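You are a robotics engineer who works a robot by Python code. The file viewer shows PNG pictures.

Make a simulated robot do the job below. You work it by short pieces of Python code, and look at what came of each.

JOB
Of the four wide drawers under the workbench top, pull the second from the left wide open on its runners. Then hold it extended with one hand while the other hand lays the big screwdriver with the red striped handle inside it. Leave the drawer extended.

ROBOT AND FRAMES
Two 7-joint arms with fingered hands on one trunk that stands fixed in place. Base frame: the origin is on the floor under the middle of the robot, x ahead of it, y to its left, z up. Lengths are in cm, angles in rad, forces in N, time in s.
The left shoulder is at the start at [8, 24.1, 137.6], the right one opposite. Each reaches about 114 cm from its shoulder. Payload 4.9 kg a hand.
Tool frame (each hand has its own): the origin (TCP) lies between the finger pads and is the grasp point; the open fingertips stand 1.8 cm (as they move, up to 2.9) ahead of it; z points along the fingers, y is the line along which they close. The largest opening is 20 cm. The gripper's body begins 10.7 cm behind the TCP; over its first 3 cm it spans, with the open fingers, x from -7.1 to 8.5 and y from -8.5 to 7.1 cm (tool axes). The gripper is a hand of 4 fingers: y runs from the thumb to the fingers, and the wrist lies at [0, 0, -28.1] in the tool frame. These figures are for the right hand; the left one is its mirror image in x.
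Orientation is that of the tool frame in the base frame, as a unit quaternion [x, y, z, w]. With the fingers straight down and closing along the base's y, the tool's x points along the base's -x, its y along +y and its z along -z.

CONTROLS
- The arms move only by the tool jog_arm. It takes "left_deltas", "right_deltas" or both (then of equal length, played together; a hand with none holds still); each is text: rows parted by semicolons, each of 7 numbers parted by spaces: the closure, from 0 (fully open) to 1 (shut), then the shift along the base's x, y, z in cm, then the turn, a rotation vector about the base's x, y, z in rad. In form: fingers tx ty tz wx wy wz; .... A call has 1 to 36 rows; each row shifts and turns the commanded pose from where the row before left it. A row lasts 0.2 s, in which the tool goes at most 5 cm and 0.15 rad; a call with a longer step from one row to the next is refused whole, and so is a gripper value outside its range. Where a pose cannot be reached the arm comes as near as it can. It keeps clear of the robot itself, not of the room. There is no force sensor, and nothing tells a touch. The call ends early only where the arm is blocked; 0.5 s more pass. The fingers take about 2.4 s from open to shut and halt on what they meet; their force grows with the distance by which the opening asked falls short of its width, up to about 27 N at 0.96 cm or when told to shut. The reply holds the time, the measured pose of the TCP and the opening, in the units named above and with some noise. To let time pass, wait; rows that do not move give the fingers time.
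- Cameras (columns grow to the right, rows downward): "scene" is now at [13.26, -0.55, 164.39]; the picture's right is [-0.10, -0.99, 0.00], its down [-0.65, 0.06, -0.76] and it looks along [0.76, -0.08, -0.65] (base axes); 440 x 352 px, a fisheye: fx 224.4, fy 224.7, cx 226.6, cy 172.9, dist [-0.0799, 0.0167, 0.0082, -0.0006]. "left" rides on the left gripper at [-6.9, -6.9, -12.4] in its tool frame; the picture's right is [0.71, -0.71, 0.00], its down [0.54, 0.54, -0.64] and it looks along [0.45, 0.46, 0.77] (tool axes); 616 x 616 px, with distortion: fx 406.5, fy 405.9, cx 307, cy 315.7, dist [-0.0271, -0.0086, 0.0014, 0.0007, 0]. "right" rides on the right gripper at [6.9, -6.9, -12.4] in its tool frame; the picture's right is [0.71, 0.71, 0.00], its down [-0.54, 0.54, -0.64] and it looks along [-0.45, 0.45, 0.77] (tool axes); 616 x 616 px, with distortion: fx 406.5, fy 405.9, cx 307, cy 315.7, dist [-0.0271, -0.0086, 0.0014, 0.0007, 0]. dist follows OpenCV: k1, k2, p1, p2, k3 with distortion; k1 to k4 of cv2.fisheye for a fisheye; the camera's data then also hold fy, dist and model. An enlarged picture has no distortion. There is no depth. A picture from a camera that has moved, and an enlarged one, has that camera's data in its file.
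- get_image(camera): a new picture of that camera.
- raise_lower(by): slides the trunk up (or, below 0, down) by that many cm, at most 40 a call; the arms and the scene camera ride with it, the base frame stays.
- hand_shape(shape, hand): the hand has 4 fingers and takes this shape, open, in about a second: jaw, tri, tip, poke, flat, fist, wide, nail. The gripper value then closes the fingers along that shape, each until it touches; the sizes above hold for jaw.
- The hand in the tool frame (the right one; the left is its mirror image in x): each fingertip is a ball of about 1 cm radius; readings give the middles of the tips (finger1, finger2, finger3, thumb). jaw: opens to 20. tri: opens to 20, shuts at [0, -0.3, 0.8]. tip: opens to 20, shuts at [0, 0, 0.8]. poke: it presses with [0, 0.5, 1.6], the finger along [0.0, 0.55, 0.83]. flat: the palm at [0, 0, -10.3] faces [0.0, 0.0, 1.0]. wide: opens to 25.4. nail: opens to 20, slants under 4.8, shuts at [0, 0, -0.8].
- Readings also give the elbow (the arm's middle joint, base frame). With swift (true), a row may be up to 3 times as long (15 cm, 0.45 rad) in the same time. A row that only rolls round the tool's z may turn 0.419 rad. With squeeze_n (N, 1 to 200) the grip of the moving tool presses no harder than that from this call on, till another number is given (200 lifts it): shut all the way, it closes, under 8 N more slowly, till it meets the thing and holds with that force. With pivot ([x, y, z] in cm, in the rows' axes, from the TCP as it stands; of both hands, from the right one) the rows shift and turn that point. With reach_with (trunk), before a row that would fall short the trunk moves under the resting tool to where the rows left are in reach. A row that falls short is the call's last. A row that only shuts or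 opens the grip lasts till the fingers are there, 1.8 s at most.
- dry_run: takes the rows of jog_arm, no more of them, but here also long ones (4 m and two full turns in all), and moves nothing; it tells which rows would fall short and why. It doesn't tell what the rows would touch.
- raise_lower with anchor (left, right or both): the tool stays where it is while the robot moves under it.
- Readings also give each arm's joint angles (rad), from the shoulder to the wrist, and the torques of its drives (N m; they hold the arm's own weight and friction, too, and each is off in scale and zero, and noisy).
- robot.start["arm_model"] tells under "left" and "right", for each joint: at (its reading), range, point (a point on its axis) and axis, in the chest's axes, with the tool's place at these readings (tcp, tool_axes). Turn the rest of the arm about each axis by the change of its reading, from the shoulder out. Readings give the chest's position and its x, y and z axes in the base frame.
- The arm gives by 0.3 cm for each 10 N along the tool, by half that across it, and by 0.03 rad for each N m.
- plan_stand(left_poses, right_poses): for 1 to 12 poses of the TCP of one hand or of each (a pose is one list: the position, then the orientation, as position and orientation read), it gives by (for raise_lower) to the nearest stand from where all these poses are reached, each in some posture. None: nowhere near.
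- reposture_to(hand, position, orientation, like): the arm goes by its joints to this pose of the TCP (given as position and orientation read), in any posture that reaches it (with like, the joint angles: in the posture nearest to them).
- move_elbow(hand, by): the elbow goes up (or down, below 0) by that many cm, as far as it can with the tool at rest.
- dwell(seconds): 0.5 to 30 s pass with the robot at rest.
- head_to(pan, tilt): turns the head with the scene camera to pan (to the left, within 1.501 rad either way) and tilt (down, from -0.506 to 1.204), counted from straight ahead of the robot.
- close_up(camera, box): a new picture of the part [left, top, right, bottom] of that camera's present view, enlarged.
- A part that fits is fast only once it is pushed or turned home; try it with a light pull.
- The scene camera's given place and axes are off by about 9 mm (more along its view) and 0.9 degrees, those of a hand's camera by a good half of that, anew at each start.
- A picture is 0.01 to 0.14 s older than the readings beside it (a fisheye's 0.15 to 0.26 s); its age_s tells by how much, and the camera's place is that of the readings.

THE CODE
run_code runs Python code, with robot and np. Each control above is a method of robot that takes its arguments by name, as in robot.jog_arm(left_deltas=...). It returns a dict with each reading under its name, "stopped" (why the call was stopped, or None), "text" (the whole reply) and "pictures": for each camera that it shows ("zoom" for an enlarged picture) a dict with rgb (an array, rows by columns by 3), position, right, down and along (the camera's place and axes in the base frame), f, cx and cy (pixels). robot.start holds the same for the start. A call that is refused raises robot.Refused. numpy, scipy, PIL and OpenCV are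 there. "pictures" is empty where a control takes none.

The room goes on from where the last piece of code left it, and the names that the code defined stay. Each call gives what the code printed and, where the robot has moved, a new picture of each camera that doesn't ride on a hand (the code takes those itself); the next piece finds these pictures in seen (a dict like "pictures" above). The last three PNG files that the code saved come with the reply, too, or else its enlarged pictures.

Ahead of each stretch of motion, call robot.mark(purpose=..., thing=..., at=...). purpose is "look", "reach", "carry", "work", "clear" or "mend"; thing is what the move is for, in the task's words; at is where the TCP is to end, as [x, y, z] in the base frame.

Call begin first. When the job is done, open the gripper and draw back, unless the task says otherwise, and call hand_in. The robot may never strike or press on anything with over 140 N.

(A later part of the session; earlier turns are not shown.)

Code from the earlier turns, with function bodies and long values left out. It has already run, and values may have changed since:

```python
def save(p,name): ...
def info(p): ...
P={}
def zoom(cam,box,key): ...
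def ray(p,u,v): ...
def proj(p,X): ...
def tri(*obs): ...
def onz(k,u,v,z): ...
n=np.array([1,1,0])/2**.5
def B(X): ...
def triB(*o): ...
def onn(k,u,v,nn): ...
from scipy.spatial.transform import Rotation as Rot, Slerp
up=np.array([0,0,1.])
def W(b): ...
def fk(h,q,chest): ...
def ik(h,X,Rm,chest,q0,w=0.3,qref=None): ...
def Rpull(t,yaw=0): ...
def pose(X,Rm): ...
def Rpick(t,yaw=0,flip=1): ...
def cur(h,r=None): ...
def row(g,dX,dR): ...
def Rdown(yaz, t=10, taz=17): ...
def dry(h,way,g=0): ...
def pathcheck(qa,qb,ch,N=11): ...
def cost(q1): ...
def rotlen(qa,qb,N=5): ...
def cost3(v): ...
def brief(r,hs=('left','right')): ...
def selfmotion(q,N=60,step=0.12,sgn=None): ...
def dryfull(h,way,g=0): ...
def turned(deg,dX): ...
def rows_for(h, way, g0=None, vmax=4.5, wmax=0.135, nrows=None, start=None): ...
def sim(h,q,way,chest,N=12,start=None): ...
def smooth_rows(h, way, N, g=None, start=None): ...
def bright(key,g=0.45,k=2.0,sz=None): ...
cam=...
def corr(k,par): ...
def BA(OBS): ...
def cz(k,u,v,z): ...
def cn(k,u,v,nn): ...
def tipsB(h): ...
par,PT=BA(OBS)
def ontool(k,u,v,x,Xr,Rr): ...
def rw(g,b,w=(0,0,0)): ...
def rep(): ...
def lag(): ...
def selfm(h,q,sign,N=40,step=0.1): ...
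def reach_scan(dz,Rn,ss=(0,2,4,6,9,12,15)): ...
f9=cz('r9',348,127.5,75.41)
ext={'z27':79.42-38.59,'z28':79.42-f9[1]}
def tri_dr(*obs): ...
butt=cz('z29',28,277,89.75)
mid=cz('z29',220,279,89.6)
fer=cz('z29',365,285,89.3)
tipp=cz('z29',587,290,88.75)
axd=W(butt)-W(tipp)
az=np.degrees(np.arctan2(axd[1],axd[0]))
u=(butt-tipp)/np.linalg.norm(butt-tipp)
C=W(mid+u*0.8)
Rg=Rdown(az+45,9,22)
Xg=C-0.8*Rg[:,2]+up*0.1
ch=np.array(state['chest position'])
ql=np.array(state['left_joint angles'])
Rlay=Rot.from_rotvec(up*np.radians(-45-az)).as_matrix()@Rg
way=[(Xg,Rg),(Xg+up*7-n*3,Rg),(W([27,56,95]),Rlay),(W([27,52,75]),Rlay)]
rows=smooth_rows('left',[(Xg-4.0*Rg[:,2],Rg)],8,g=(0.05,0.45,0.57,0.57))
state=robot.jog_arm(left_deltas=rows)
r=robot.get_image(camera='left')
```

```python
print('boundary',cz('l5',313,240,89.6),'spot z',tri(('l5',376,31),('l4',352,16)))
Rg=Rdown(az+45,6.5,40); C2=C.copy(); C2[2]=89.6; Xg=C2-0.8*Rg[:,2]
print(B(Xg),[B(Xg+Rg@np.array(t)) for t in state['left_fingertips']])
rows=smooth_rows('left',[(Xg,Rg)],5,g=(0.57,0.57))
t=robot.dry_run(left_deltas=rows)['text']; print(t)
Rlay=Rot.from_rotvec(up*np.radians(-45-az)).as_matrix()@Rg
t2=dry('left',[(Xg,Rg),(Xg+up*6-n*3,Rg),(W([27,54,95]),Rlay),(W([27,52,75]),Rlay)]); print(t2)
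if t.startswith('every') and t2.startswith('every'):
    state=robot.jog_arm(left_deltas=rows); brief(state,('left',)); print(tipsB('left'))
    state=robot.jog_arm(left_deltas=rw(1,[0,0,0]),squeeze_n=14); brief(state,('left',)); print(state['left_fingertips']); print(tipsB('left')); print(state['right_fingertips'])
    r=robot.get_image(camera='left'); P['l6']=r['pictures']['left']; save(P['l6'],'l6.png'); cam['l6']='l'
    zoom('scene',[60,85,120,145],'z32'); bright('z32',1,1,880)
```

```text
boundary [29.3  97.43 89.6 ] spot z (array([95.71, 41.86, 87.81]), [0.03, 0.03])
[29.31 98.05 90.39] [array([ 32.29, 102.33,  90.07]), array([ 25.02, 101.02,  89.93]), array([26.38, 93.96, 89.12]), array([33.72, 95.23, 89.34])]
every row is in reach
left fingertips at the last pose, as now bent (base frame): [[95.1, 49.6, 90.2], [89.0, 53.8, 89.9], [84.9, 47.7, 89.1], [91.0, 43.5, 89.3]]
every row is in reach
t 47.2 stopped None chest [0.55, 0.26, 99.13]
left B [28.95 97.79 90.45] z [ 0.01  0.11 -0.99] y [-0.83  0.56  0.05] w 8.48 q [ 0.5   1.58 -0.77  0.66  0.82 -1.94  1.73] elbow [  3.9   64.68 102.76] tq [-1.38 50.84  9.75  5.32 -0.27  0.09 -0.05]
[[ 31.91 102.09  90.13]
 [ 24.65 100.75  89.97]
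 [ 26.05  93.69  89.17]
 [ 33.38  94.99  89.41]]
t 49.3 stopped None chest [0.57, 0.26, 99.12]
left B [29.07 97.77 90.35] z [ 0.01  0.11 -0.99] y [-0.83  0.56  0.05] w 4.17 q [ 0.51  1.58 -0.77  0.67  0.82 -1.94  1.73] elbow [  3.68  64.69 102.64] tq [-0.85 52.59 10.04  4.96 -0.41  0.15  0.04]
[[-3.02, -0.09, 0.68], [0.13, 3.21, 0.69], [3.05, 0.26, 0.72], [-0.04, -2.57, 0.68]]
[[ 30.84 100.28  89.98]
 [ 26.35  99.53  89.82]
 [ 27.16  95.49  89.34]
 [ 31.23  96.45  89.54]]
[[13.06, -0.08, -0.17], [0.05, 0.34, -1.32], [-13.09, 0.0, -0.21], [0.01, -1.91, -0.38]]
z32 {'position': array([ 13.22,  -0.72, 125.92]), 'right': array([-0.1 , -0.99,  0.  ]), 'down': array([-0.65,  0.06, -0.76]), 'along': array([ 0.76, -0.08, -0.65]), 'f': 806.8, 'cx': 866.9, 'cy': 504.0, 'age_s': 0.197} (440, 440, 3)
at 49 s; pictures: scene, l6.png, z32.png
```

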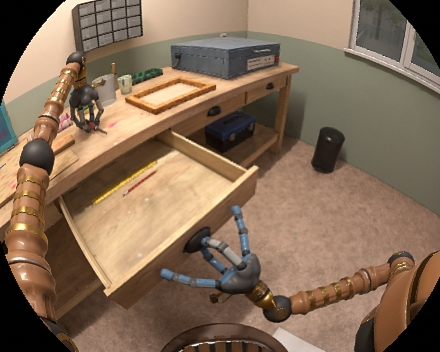

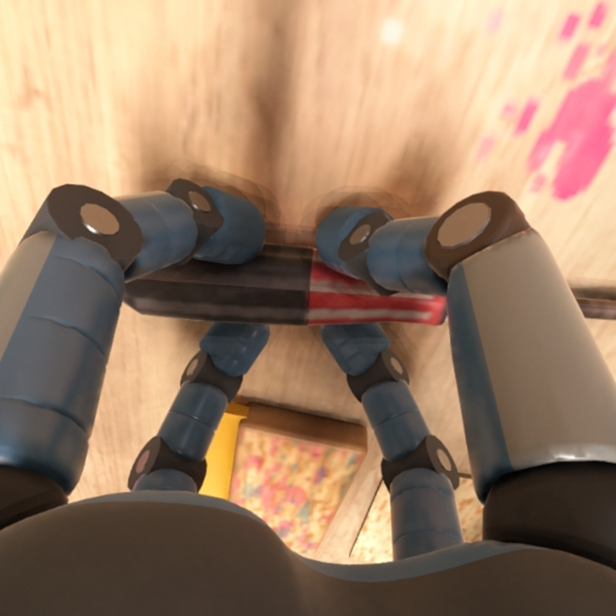

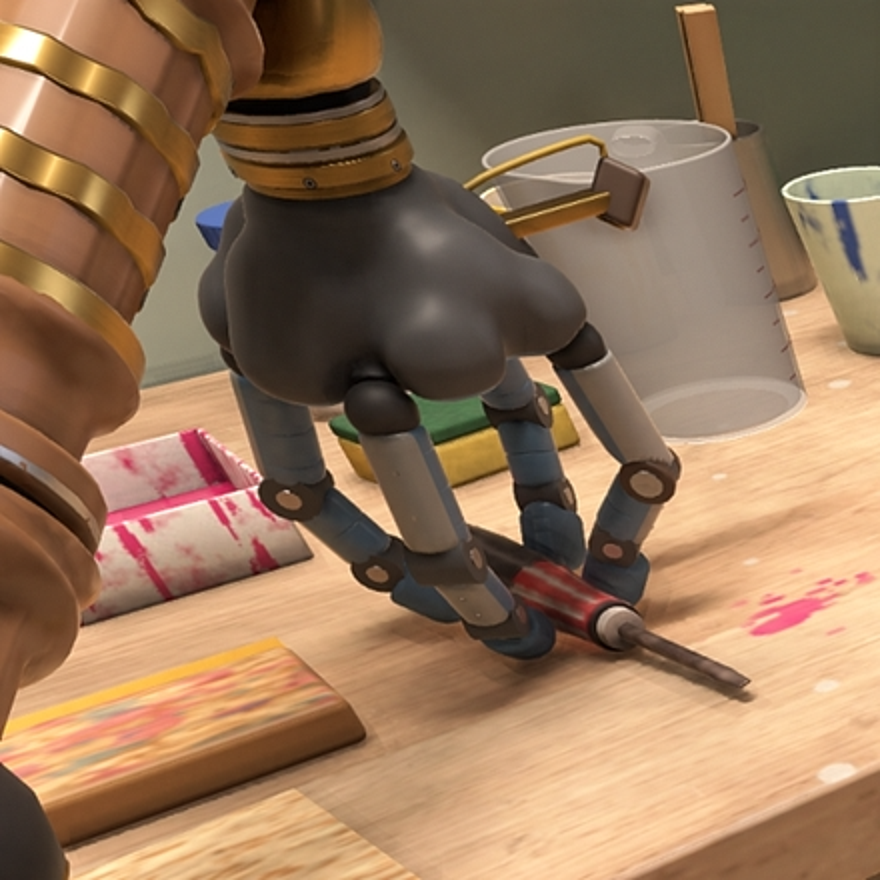

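```python
cam['z32']='s'; cam['z31']='s'
def triC(*obs):
    A=np.zeros((3,3));b=np.zeros(3);R_=[]
    for k,u,v in obs:
        o,d=ray(corr(k,par),u,v);M=np.eye(3)-np.outer(d,d);A+=M;b+=M@o;R_.append((o,M))
    X=np.linalg.solve(A,b); return B(X),[round(float(np.linalg.norm(M@(X-o))),2) for o,M in R_]
print('before: tip',cn('z31',722/2,684/2,83.2),'ferrule',cn('z31',638/2,648/2,91.5))
print('now: tip',cn('z32',748/2,684/2,83.2),'ferrule',cn('z32',630/2,633/2,91.5))
for z in (89.6,90.2,90.8,91.4): print(z,cz('l6',311,285,z),cz('l6',600,303,z-0.6), np.linalg.norm(cz('l6',313,247,z)-cz('l6',308,323,z)))
r=robot.get_image(camera='left'); P['l7']=r['pictures']['left']; bright('l7',0.7,1.2)
zoom('left',[190,170,440,420],'z33'); bright('z33',0.6,1.4)
print(r['left_fingertips'] if 'left_fingertips' in r else r.keys())
```

```text
before: tip [31.9  83.2  88.87] ferrule [30.47 91.5  89.11]
now: tip [31.67 83.2  88.84] ferrule [30.26 91.5  89.07]
89.6 [29.29 97.41 89.6 ] [31.07 85.72 89.  ] 3.766874901655884
90.2 [29.7  97.44 90.2 ] [31.38 86.23 89.6 ] 3.6026301023494534
90.8 [30.1  97.46 90.8 ] [31.7  86.74 90.2 ] 3.4383853030430593
91.4 [30.51 97.48 91.4 ] [32.01 87.25 90.8 ] 3.274140503736624
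z33 {'position': array([ 96.73,  42.3 , 102.99]), 'right': array([-0.56, -0.82, -0.11]), 'down': array([-0.69,  0.38,  0.61]), 'along': array([-0.46,  0.42, -0.78]), 'f': 993.7, 'cx': 288.3, 'cy': 359.6, 'age_s': 0.027} (616, 616, 3)
dict_keys(['stopped', 'text', 'taken', 'pictures'])
at 49 s; pictures: l7.png, z33.png
```

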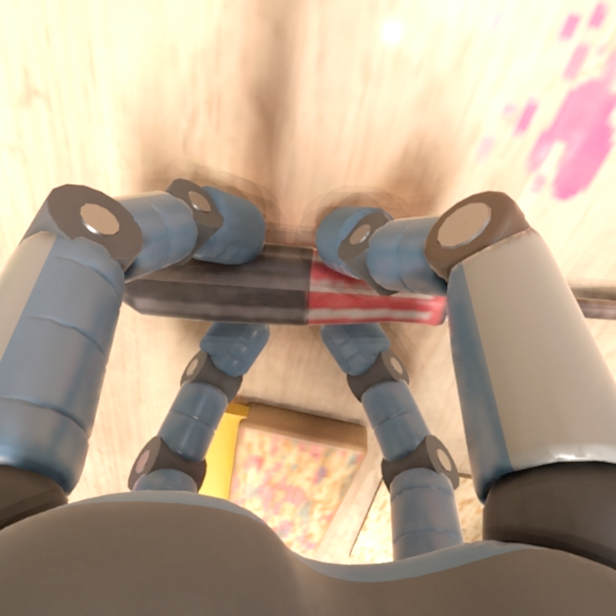

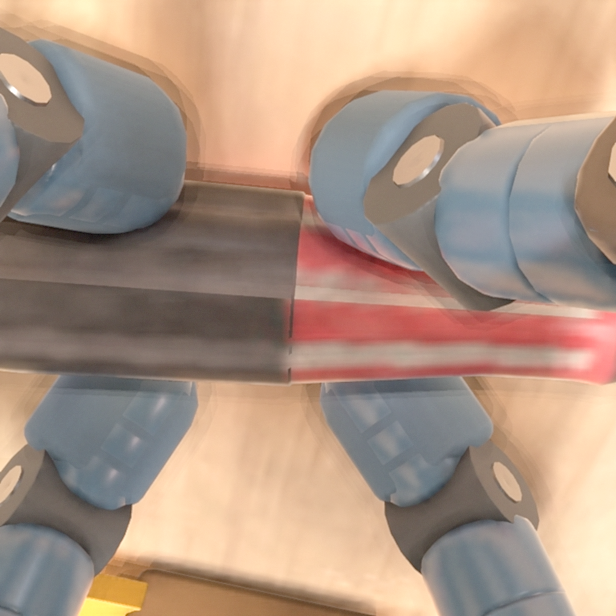

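```python
Xpk,Rpk=cur('left')
Rlay=Rot.from_rotvec(up*np.radians(-45-az)).as_matrix()@Rpk
robot.mark(purpose='carry',thing='big screwdriver with the red striped handle',at=[float(v) for v in W([27,52,75])])
rows=smooth_rows('left',[(Xpk+up*2.5-n*0.3,Rpk),(Xpk+up*6-n*3,Rpk)],6,g=(1,1))
state=robot.jog_arm(left_deltas=rows); brief(state); print(state['left_fingertips']); print(state['right_fingertips'])
r=robot.get_image(camera='left'); P['l8']=r['pictures']['left']; save(P['l8'],'l8.png'); cam['l8']='l'
zoom('scene',[60,75,130,145],'z34'); bright('z34',1,1,880); cam['z34']='s'
```

```text
t 51.0 stopped None chest [0.7, 0.21, 99.21]
left B [29.17 94.93 96.37] z [ 0.01  0.11 -0.99] y [-0.83  0.56  0.05] w 4.04 q [ 0.53  1.64 -0.81  0.75  0.91 -2.03  1.8 ] elbow [  2.88  65.   105.15] tq [-1.22 53.08 11.72  4.03 -0.23  0.04 -0.01]
right B [29.5  31.9  78.23] z [0.   0.91 0.41] y [-0.   -0.41  0.91] w 0.28 q [ 1.2   1.03 -2.57  2.44  1.45  0.92 -1.12] elbow [ 57.52 -24.3   73.39] tq [ 3.86  9.71 16.77 27.19 -5.2   6.02 -0.22]
[[-2.74, -0.2, 0.58], [0.26, 2.96, 0.66], [2.97, 0.21, 0.63], [0.02, -2.4, 0.78]]
[[13.37, -0.02, -0.26], [-0.01, 0.39, -1.2], [-13.32, -0.03, -0.37], [0.01, -1.91, -0.38]]
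z34 {'position': array([ 13.2 ,  -0.73, 126.01]), 'right': array([-0.1 , -0.99,  0.  ]), 'down': array([-0.65,  0.06, -0.76]), 'along': array([ 0.76, -0.08, -0.65]), 'f': 697.3, 'cx': 767.7, 'cy': 492.2, 'age_s': 0.193} (440, 440, 3)
at 51 s; pictures: scene, l8.png, z34.png
```

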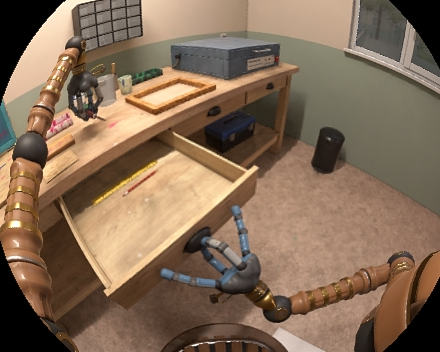

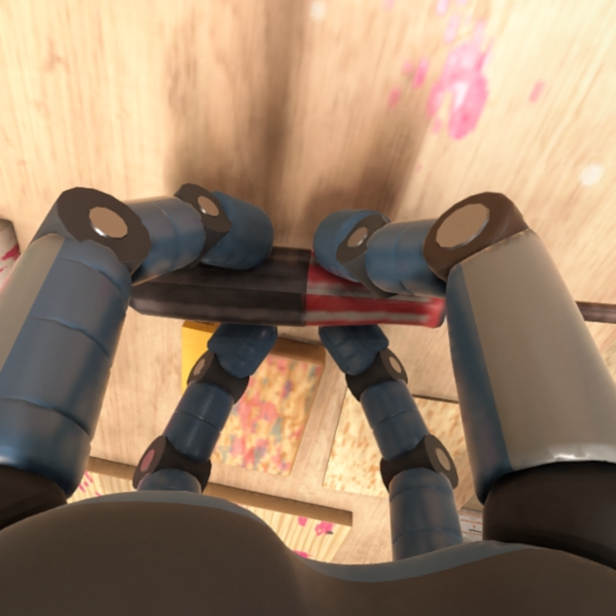

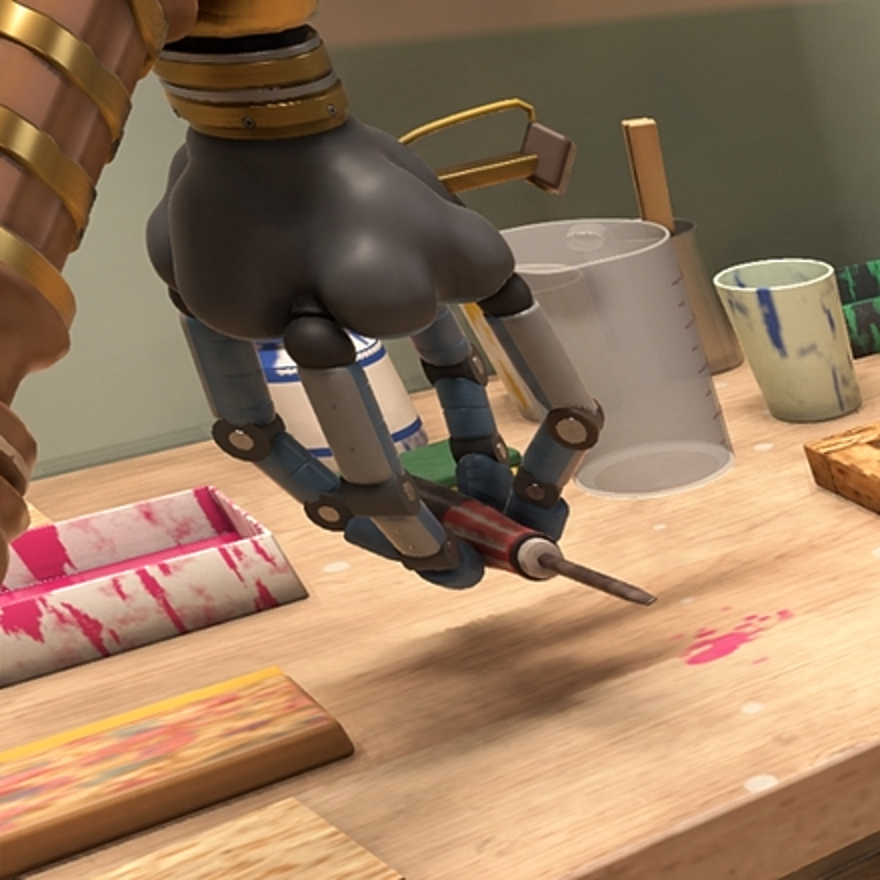

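```python
X1,R1=cur('left')
def yawed(d): return Rot.from_rotvec(up*np.radians(d)).as_matrix()@Rpk
rows=smooth_rows('left',[(W([28.5,72,97]),yawed(-50)),(W([27,52,92]),Rlay)],17,g=(1,1))
t=robot.dry_run(left_deltas=rows)['text']; print(t)
if t.startswith('every'):
    state=robot.jog_arm(left_deltas=rows); brief(state); print(state['left_fingertips']); print(state['right_fingertips'])
    r=robot.get_image(camera='left'); P['l9']=r['pictures']['left']; save(P['l9'],'l9.png'); cam['l9']='l'
    zoom('scene',[20,100,240,320],'z35'); bright('z35',1,1,880); cam['z35']='s'
```

```text
every row is in reach
left fingertips at the last pose, as now bent (base frame): [[55.7, 14.9, 91.7], [58.9, 17.9, 91.6], [56.1, 20.6, 91.1], [53.5, 17.6, 91.2]]
t 55.7 stopped None chest [0.57, 0.19, 99.25]
left B [26.84 52.13 92.34] z [ 0.11 -0.04 -0.99] y [0.7  0.71 0.05] w 4.02 q [ 0.92  1.74 -1.16  2.09  1.91 -1.72  1.25] elbow [-13.27  66.52 108.49] tq [-0.49 31.88 19.95 -3.65 -0.21  0.14  0.05]
right B [29.51 31.91 78.22] z [0.   0.91 0.41] y [-0.   -0.41  0.91] w 0.29 q [ 1.2   1.03 -2.57  2.44  1.45  0.92 -1.12] elbow [ 57.28 -23.88  73.54] tq [ 3.47 10.11 16.83 27.39 -5.4   6.08 -0.24]
[[-2.71, -0.08, 0.55], [0.31, 3.07, 0.7], [2.94, 0.1, 0.72], [0.02, -2.4, 0.78]]
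[[13.42, -0.02, -0.42], [-0.01, 0.39, -1.2], [-13.41, 0.04, -0.54], [0.01, -1.91, -0.38]]
z35 {'position': array([ 13.09,  -0.75, 126.06]), 'right': array([-0.1 , -0.99,  0.  ]), 'down': array([-0.65,  0.06, -0.76]), 'along': array([ 0.76, -0.08, -0.65]), 'f': 162.7, 'cx': 348.7, 'cy': 90.9, 'age_s': 0.199} (440, 440, 3)
at 56 s; pictures: scene, l9.png, z35.png
```

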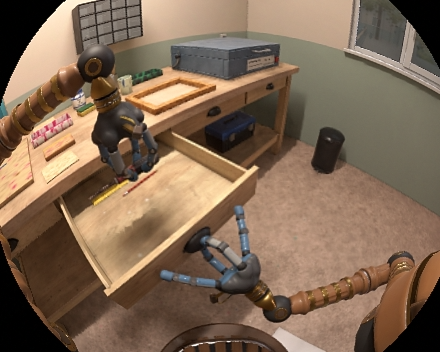

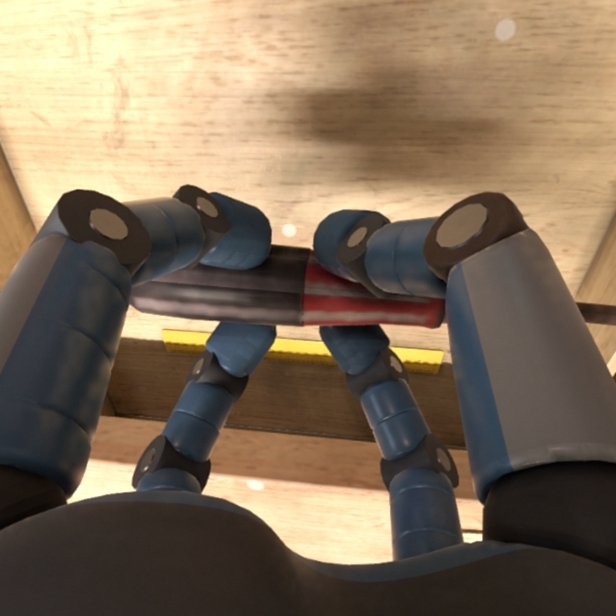

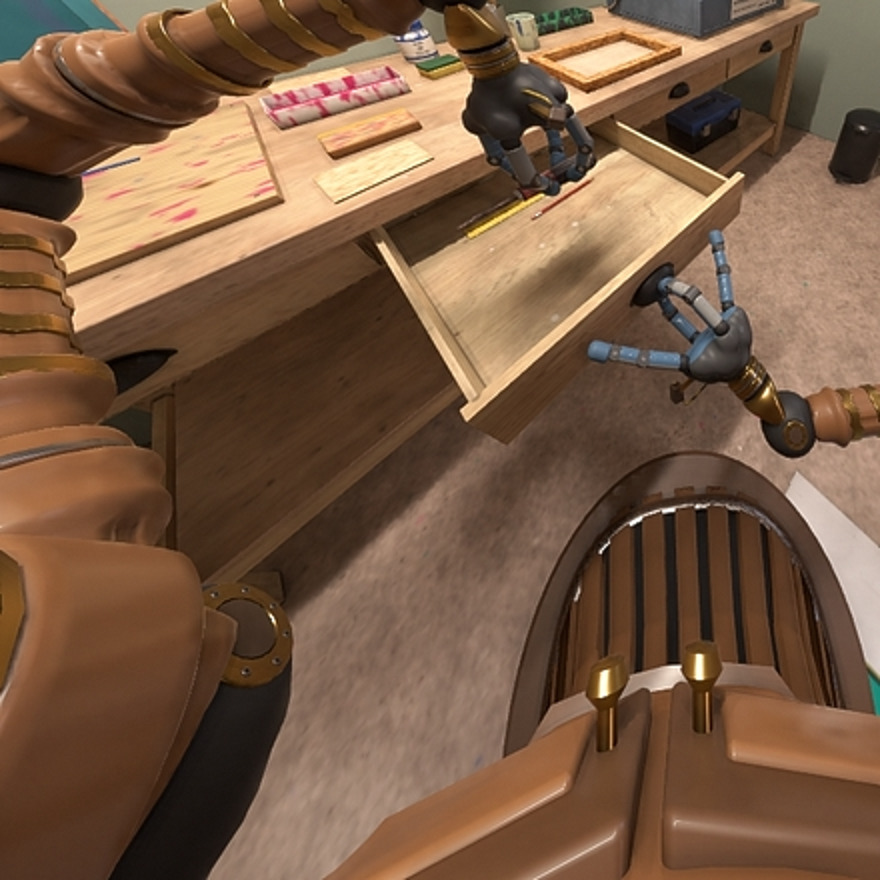

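```python
print(triC(('l9',505,29),('z28',553/2,482/2)))
print(triC(('l9',289,231),('z28',589/2,316/2),('z30',555/2,612/2)))
print('ruler near corners',triC(('l9',162,330),('z30',643/2,350/2)),triC(('l9',444,351),('z30',66/2,680/2)))
print('bench spot check',cz('l9',255,485,88.0))
ch=np.array(state['chest position']); ql=np.array(state['left_joint angles'])
sim('left',ql,[(W([27,52,75]),Rlay)],ch,N=9)
print('pick TCP above top',Xpk[2]-88.0)
```

```text
(array([15.43, 43.85, 72.31]), [0.03, 0.03])
(array([29.92, 58.99, 72.58]), [0.02, 0.05, 0.05])
ruler near corners (array([43.96, 70.84, 73.55]), [0.05, 0.05]) (array([13.79, 72.  , 72.62]), [0.07, 0.07])
bench spot check [31.07 74.39 88.  ]
   [ 0.93  1.66 -1.26  2.13  1.81 -1.67  1.24] 0.0 elbow [-14.    66.99 104.88]
   [ 0.94  1.6  -1.36  2.17  1.7  -1.62  1.24] 0.0 elbow [-14.39  67.25 101.54]
   [ 0.95  1.53 -1.46  2.19  1.59 -1.57  1.24] 0.0 elbow [-14.71  67.27  98.2 ]
pick TCP above top 2.3499999999999943
at 56 s; pictures: none, as the robot has not moved
```

```python
X2,R2=cur('left'); Xlay=W([27,52,74.8])
robot.mark(purpose='carry',thing='big screwdriver with the red striped handle',at=[float(v) for v in Xlay])
d=Xlay-X2; fr=np.array([1.2,2.4,3,3,2.6,2.0,1.4,0.9,0.6,0.4]); fr=fr/fr.sum()
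wv=Rot.from_matrix(Rlay@R2.T).as_rotvec()
rows=';'.join(' '.join('%.4f'%v for v in [1,*(d*f),*(wv*f)]) for f in fr)
state=robot.jog_arm(left_deltas=rows); brief(state); print(state['left_fingertips']); print(tipsB('left')); print(state['right_fingertips'])
r=robot.get_image(camera='left'); P['l10']=r['pictures']['left']; save(P['l10'],'l10.png'); cam['l10']='l'
zoom('scene',[100,150,220,270],'z36'); bright('z36',1,1,880); cam['z36']='s'
r=robot.get_image(camera='right'); P['r10']=r['pictures']['right']; bright('r10',0.8,1.2); cam['r10']='r'
```

```text
t 58.2 stopped None chest [0.48, 0.19, 98.76]
left B [27.15 51.92 74.64] z [ 0.11 -0.03 -0.99] y [0.7  0.71 0.06] w 3.96 q [ 0.95  1.54 -1.46  2.21  1.59 -1.56  1.27] elbow [-14.26  67.5   98.03] tq [-1.   31.89 20.78 -0.98 -0.29  0.05  0.05]
right B [29.55 31.95 78.1 ] z [0.   0.91 0.4 ] y [-0.   -0.4   0.91] w 0.19 q [ 1.2   1.03 -2.56  2.45  1.46  0.92 -1.12] elbow [ 57.29 -24.06  73.06] tq [ 3.65  9.87 16.85 27.64 -5.46  6.13 -0.28]
[[-2.71, -0.08, 0.55], [0.32, 2.99, 0.64], [2.94, 0.1, 0.72], [0.02, -2.4, 0.78]]
[[29.06 49.94 74.36]
 [29.09 54.25 74.15]
 [25.23 54.04 73.63]
 [25.54 50.21 73.72]]
[[13.1, 0.0, -0.24], [0.01, -0.13, -1.59], [-13.01, 0.02, -0.17], [-0.01, -1.84, -0.43]]
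z36 {'position': array([ 13.09,  -0.74, 125.67]), 'right': array([-0.1 , -0.99,  0.  ]), 'down': array([-0.65,  0.06, -0.76]), 'along': array([ 0.76, -0.08, -0.65]), 'f': 635.2, 'cx': 458.6, 'cy': 81.6, 'age_s': 0.193} (440, 440, 3)
at 58 s; pictures: scene, l10.png, z36.png, r10.png
```

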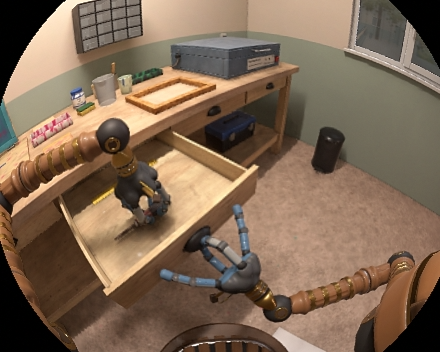

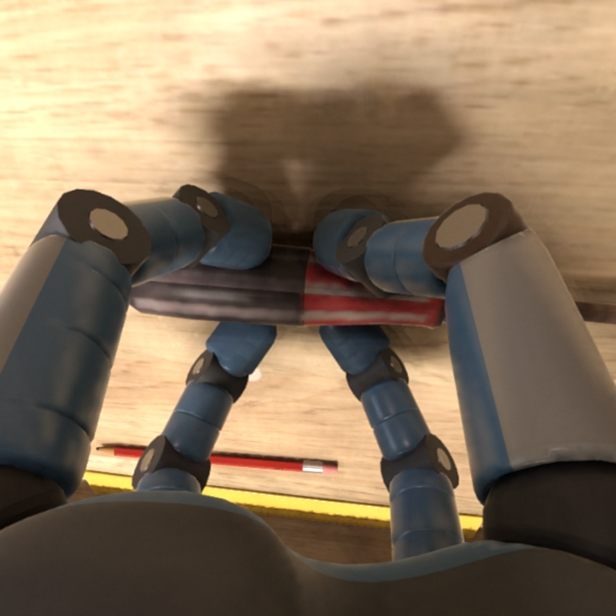

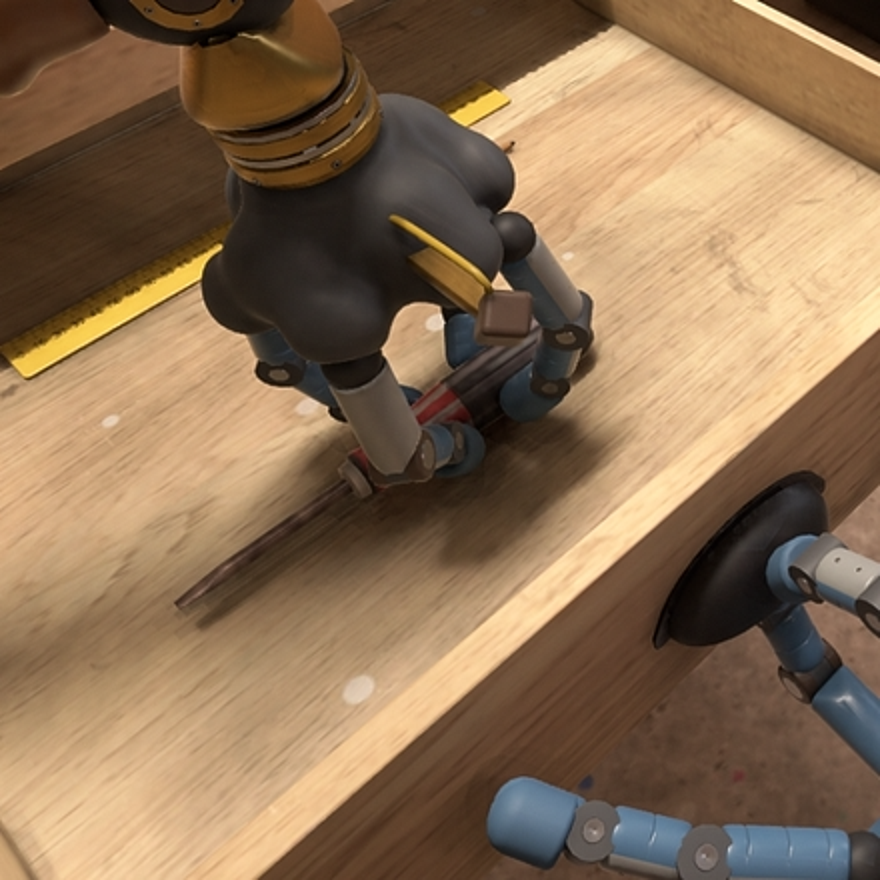

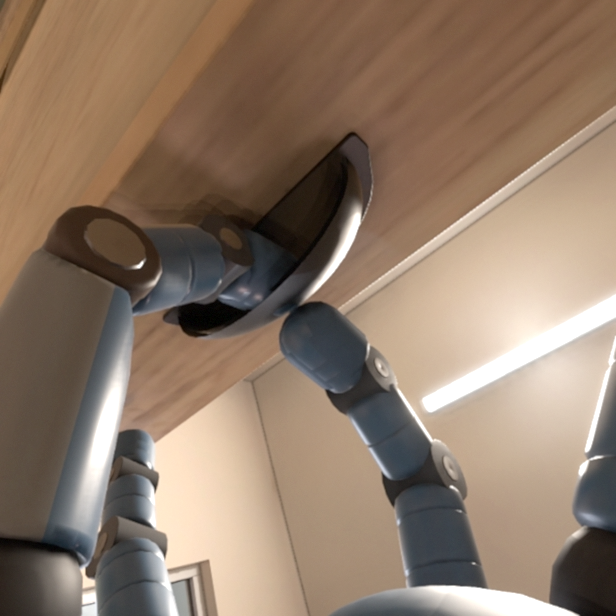

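```python
f=triC(('l10',254,375),('l9',289,231),('z28',589/2,316/2),('z30',555/2,612/2)); print('floor',f)
X3,R3=cur('left'); gap=X3[2]-2.35-f[0][2]; print('gap',gap)
Xout=W([22,52,94])
robot.mark(purpose='clear',thing='big screwdriver with the red striped handle',at=[float(v) for v in Xout])
dn=float(np.clip(gap,0,0.5))
rows=[rw(0.80,[0,0,-dn]),rw(0.76,[0,0,0]),rw(0.70,[0,0,0]),rw(0.63,[0,0,0.1]),rw(0.57,[0,0,0.2]),rw(0.55,[0,0,0.5]),rw(0.55,[0,0,1.2]),rw(0.55,[0,0,2.2]),rw(0.5,[-0.3,0,3.2]),rw(0.45,[-0.8,0,3.6]),rw(0.38,[-1.3,0,3.4]),rw(0.3,[-1.3,0,2.7]),rw(0.22,[-0.9,0,1.6]),rw(0.15,[-0.5,0,0.7])]
t=robot.dry_run(left_deltas=';'.join(rows))['text']; print(t)
state=robot.jog_arm(left_deltas=';'.join(rows)); brief(state); print(state['right_fingertips'])
r=robot.get_image(camera='left'); P['l11']=r['pictures']['left']; save(P['l11'],'l11.png'); cam['l11']='l'
zoom('scene',[70,130,260,320],'z37'); bright('z37',1,1,880); cam['z37']='s'
```

```text
floor (array([29.93, 59.07, 72.42]), [0.11, 0.03, 0.01, 0.1])
gap -0.13322570201688677
every row is in reach
left fingertips at the last pose, as now bent (base frame): [[52.2, 18.3, 93.6], [55.3, 21.3, 93.5], [52.4, 24.0, 92.9], [49.9, 21.0, 93.1]]
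t 62.3 stopped None chest [0.5, 0.21, 99.02]
left B [22.09 51.94 93.83] z [ 0.11 -0.03 -0.99] y [0.7  0.71 0.06] w 14.99 q [ 1.03  1.77 -1.1   2.16  1.98 -1.71  1.23] elbow [-18.54  65.89 109.58] tq [-1.16 30.37 18.09 -4.14 -0.12 -0.06 -0.08]
right B [29.56 31.92 78.11] z [0.   0.91 0.41] y [-0.   -0.41  0.91] w 0.2 q [ 1.2   1.03 -2.56  2.45  1.45  0.92 -1.12] elbow [ 57.54 -24.14  73.21] tq [ 3.88 10.57 16.72 27.75 -5.33  5.98 -0.32]
[[13.4, 0.01, -0.28], [0.0, 0.13, -1.41], [-13.42, -0.01, -0.39], [-0.01, -1.84, -0.43]]
z37 {'position': array([ 13.07,  -0.73, 125.89]), 'right': array([-0.1 , -0.99,  0.  ]), 'down': array([-0.65,  0.06, -0.76]), 'along': array([ 0.76, -0.08, -0.65]), 'f': 324.4, 'cx': 379.8, 'cy': 81.7, 'age_s': 0.217} (440, 440, 3)
at 63 s; pictures: scene, l11.png, z37.png
```

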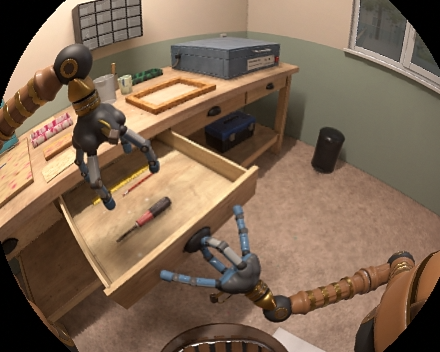

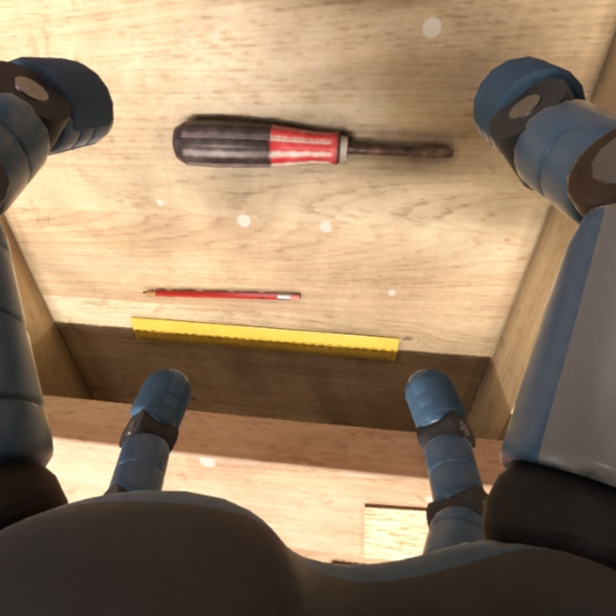

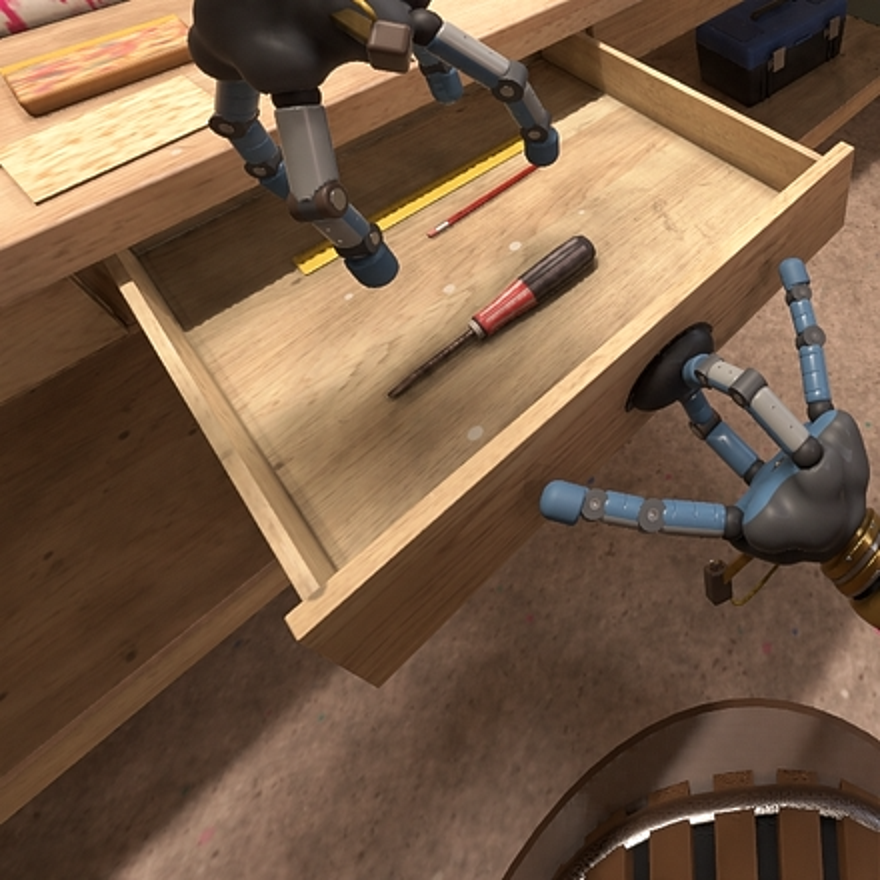

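```python
Xr,Rr=cur('right'); ch=np.array(state['chest position']); qr=np.array(state['right_joint angles']); print(tipsB('right'))
def yr(d): return Rot.from_rotvec(up*np.radians(d)).as_matrix()@Rr
cands={'A':[(Xr+W([1.2,0,-0.9]),Rr),(Xr+W([6,-1.8,-0.9]),Rr),(Xr+W([13,-8,0]),Rr)],
'B':[(Xr+W([1.2,0,-0.9]),Rr),(Xr+W([6,-1.8,-0.9]),Rr),(Xr+W([11,-6,-0.5]),yr(8)),(Xr+W([13,-12,0]),yr(20))]}
for k,way in cands.items():
    print(k,dry('right',way,0.78)); sim('right',qr,way,ch,N=3)
print(proj(P['s0'],[W([50,-35,73]),W([55,-40,73])]))
```

```text
[[16.16 31.7  78.  ]
 [29.55 30.58 77.66]
 [42.98 31.53 77.95]
 [29.57 32.27 76.25]]
A every row is in reach
   [ 1.2   1.05 -2.55  2.41  1.45  0.92 -1.06] 0.0 elbow [ 57.62 -24.25  73.84]
   [ 1.24  1.17 -2.54  2.4   1.4   0.95 -0.9 ] 0.0 elbow [ 59.51 -26.91  78.44]
   [ 1.38  1.37 -2.57  2.4   1.24  1.   -0.61] 0.0 elbow [ 59.53 -33.95  86.51]
B every row is in reach
   [ 1.2   1.05 -2.55  2.41  1.45  0.92 -1.06] 0.0 elbow [ 57.62 -24.25  73.84]
   [ 1.24  1.17 -2.54  2.4   1.4   0.95 -0.9 ] 0.0 elbow [ 59.51 -26.91  78.44]
   [ 1.24  1.42 -2.56  2.35  1.22  1.04 -0.52] 0.0 elbow [ 62.84 -28.8   88.77]
   [ 1.32  1.56 -2.57  2.27  0.9   1.1  -0.1 ] 0.0 elbow [ 62.13 -32.58  94.95]
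[[362.04 327.43]
 [373.53 321.76]]
at 63 s; pictures: scene
```

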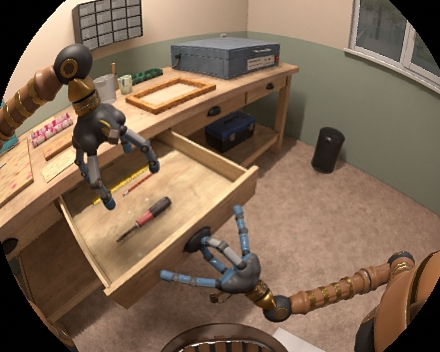

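```python
Xend=Xr+W([13,-9,-0.3])
robot.mark(purpose='clear',thing='pull of the second drawer from the left',at=[float(v) for v in Xend])
rows=[rw(0.92,[0.1,0,0]),rw(0.86,[0.3,0,-0.2]),rw(0.81,[0.4,0,-0.35]),rw(0.78,[0.4,0,-0.3]),rw(0.78,[0.3,0,-0.2])]
print(robot.dry_run(right_deltas=';'.join(rows))['text'].split('\n')[0])
state=robot.jog_arm(right_deltas=';'.join(rows)); brief(state,('right',)); tb=tipsB('right'); print(tb)
r=robot.get_image(camera='right'); P['r11']=r['pictures']['right']; bright('r11',0.8,1.2); cam['r11']='r'
if tb[3,2]<74.45:
    rows=smooth_rows('right',[(Xr+W([6,-1.8,-1.1]),Rr),(Xend,yr(5))],10,g=(0.78,0.78,0.76,0.55,0.25,0.0))
    lrows=';'.join(rw(g,[0,0,0]) for g in [0.15,0.1,0.05]+[0]*7)
    t=robot.dry_run(right_deltas=rows,left_deltas=lrows)['text']; print(t)
    if t.startswith('every'):
        state=robot.jog_arm(right_deltas=rows,left_deltas=lrows); brief(state); print(tipsB('right')); print(tipsB('left'))
        zoom('scene',[60,110,300,350],'z38'); bright('z38',1,1,880); cam['z38']='s'
        r=robot.get_image(camera='left'); P['l12']=r['pictures']['left']; save(P['l12'],'l12.png'); cam['l12']='l'
```

```text
every row is in reach
t 65.1 stopped None chest [0.43, 0.08, 99.11]
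right B [30.91 31.92 77.54] z [0.01 0.91 0.41] y [-0.01 -0.41  0.91] w 4.6 q [ 1.2   1.05 -2.55  2.42  1.44  0.93 -1.07] elbow [ 57.74 -24.59  73.88] tq [ 1.23 12.74  6.15 13.65 -1.16  1.05 -0.18]
[[16.33 30.84 76.99]
 [30.95 29.87 80.12]
 [45.53 30.6  77.08]
 [30.97 32.44 74.21]]
every row is in reach
left fingertips at the last pose, as now bent (base frame): [[52.3, 11.6, 94.1], [61.7, 21.0, 93.7], [52.4, 30.3, 92.2], [42.8, 21.0, 92.6]]
right fingertips at the last pose, as now bent (base frame): [[34.4, -5.4, 77.2], [45.0, -15.4, 80.3], [56.7, -24.2, 77.2], [46.7, -13.4, 74.5]]
t 68.3 stopped None chest [0.51, 0.06, 99.36]
left B [22.2  51.89 93.88] z [ 0.11 -0.03 -0.99] y [0.7  0.71 0.06] w 19.99 q [ 1.04  1.77 -1.11  2.16  1.98 -1.71  1.22] elbow [-18.77  65.73 110.14] tq [-0.74 30.08 18.7  -4.19 -0.26  0.01  0.  ]
right B [42.77 22.87 77.69] z [-0.07  0.91  0.41] y [ 0.03 -0.41  0.91] w 18.73 q [ 1.4   1.4  -2.57  2.36  1.11  0.99 -0.45] elbow [ 59.47 -34.83  88.26] tq [ 1.18 17.38  7.23 10.39 -0.62  2.06 -0.19]
[[28.33 20.52 77.18]
 [43.06 19.15 87.82]
 [57.43 22.84 77.18]
 [42.36 27.94 68.35]]
[[30.   44.11 94.19]
 [29.99 59.63 93.68]
 [14.64 59.63 92.01]
 [14.54 44.14 92.46]]
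z38 {'position': array([ 12.92,  -0.87, 126.08]), 'right': array([-0.1 , -0.99,  0.  ]), 'down': array([-0.65,  0.06, -0.76]), 'along': array([ 0.76, -0.08, -0.65]), 'f': 167.6, 'cx': 359.3, 'cy': 80.4, 'age_s': 0.2} (440, 440, 3)
at 69 s; pictures: scene, r11.png, z38.png, l12.png
```

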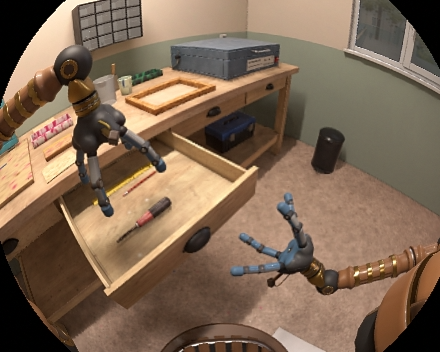

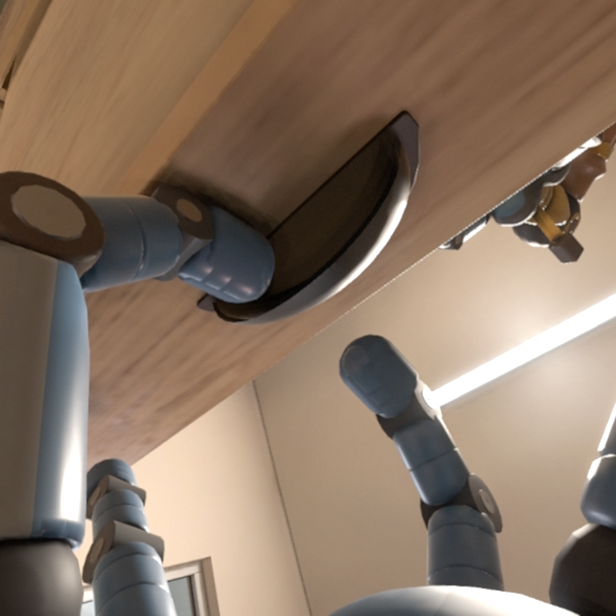

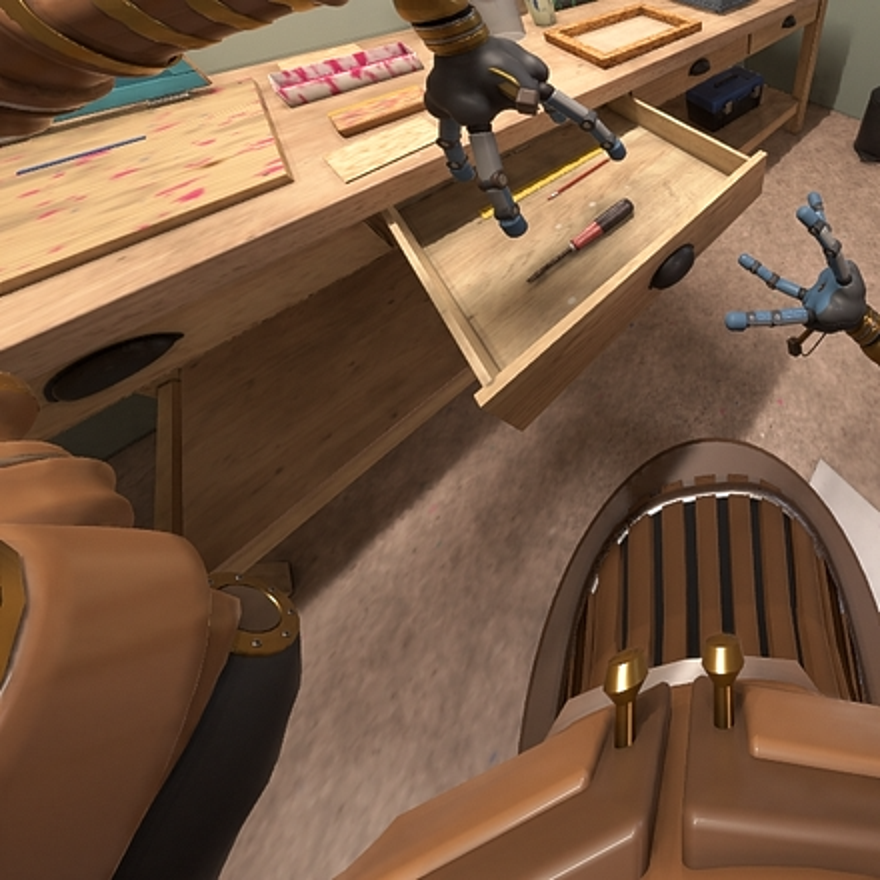

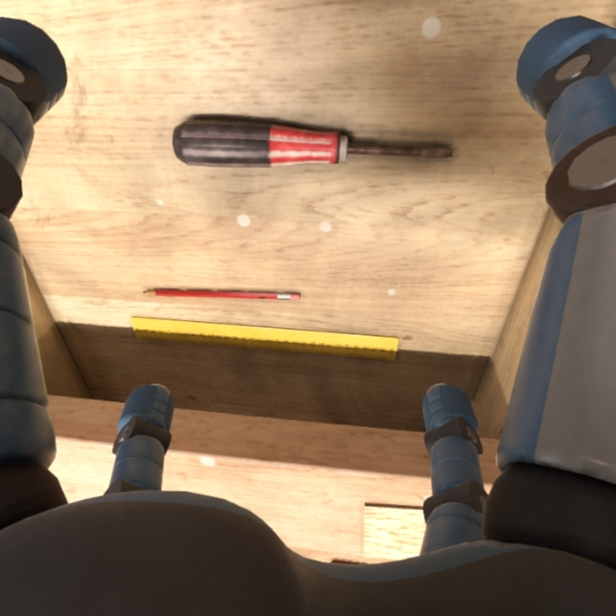

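```python
state=robot.dwell(seconds=2); brief(state)
r=robot.get_image(camera='left'); P['l13']=r['pictures']['left']; cam['l13']='l'
def spot(k,u,v):
    g=np.asarray(P[k]['rgb']).astype(float)[v-14:v+15,u-14:u+15,2]; w=np.clip(g-np.percentile(g,65),0,None); yy,xx=np.mgrid[-14:15,-14:15]
    return u+(w*xx).sum()/w.sum(),v+(w*yy).sum()/w.sum()
for k in ('l11','l12','l13'): print(k,cz(k,*spot(k,244,221),72.45))
zoom('scene',[20,40,300,320],'z39'); bright('z39',1,1,880)
zoom('scene',[165,205,235,275],'z40'); cam['z40']='s'
print(proj(corr('z40',par),[W([24.27,34.05,75.41]),W([34.53,34.05,75.41])]))
```

```text
t 70.5 stopped None chest [0.51, 0.06, 99.36]
left B [22.2  51.89 93.87] z [ 0.11 -0.03 -0.99] y [0.7  0.71 0.06] w 19.99 q [ 1.04  1.77 -1.11  2.16  1.98 -1.71  1.22] elbow [-18.77  65.73 110.14] tq [-0.46 30.22 18.06 -4.28 -0.25  0.    0.05]
right B [42.77 22.87 77.69] z [-0.07  0.91  0.41] y [ 0.03 -0.41  0.91] w 19.85 q [ 1.4   1.4  -2.57  2.36  1.11  0.99 -0.45] elbow [ 59.47 -34.83  88.26] tq [ 0.92 17.96  7.16 10.62 -0.63  2.12 -0.18]
l11 [30.07 58.94 72.45]
l12 [29.9  58.95 72.45]
l13 [29.91 58.95 72.45]
z39 {'position': array([ 12.92,  -0.87, 126.08]), 'right': array([-0.1 , -0.99,  0.  ]), 'down': array([-0.65,  0.06, -0.76]), 'along': array([ 0.76, -0.08, -0.65]), 'f': 102.6, 'cx': 219.8, 'cy': 219.8, 'age_s': 0.195} (440, 440, 3)
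z40 {'position': array([ 12.92,  -0.87, 126.08]), 'right': array([-0.1 , -0.99,  0.  ]), 'down': array([-0.65,  0.06, -0.76]), 'along': array([ 0.76, -0.08, -0.65]), 'f': 1182.1, 'cx': 379.7, 'cy': -170.6, 'age_s': 0.195} (440, 440, 3)
[[136.02 274.3 ]
 [289.76 127.33]]
at 71 s; pictures: scene, z39.png, z40.png
```

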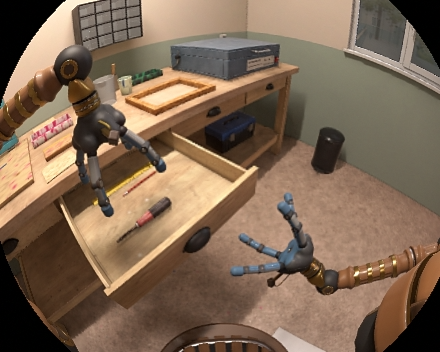

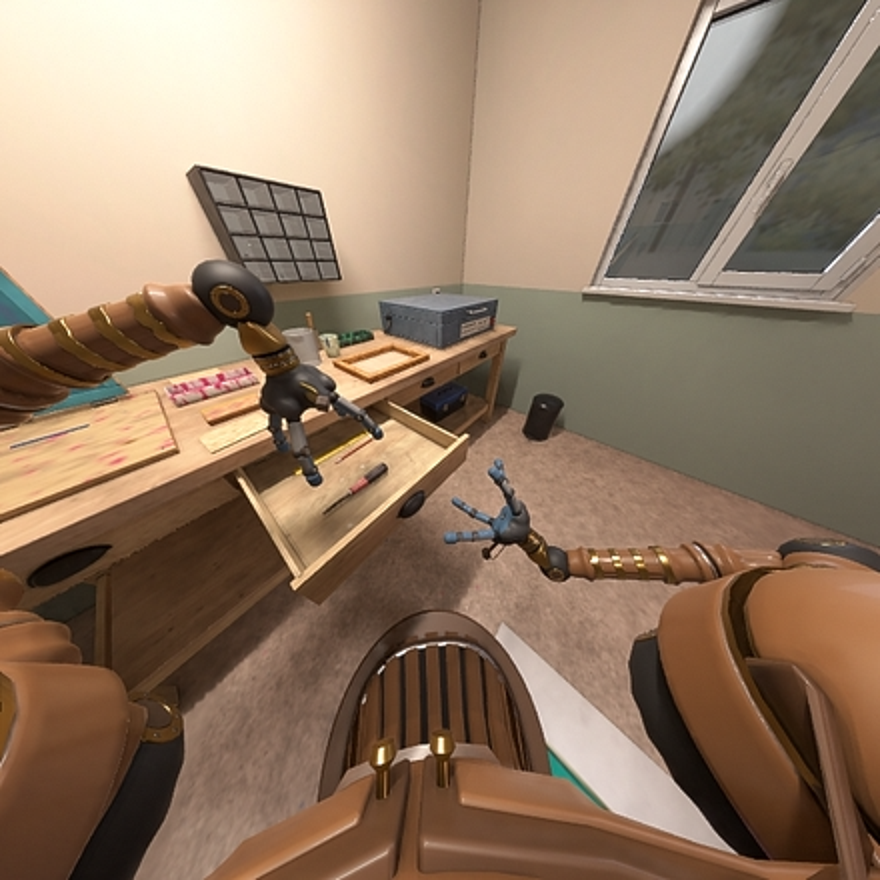

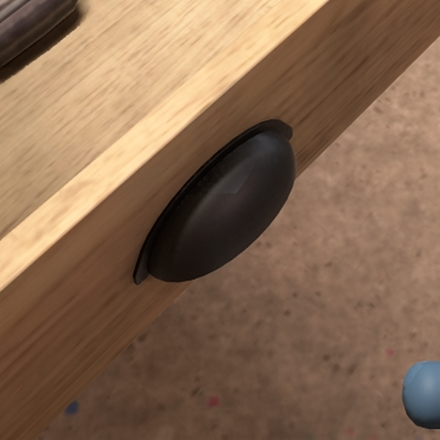

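Request:
hand_in()

```text
Handed in.
```

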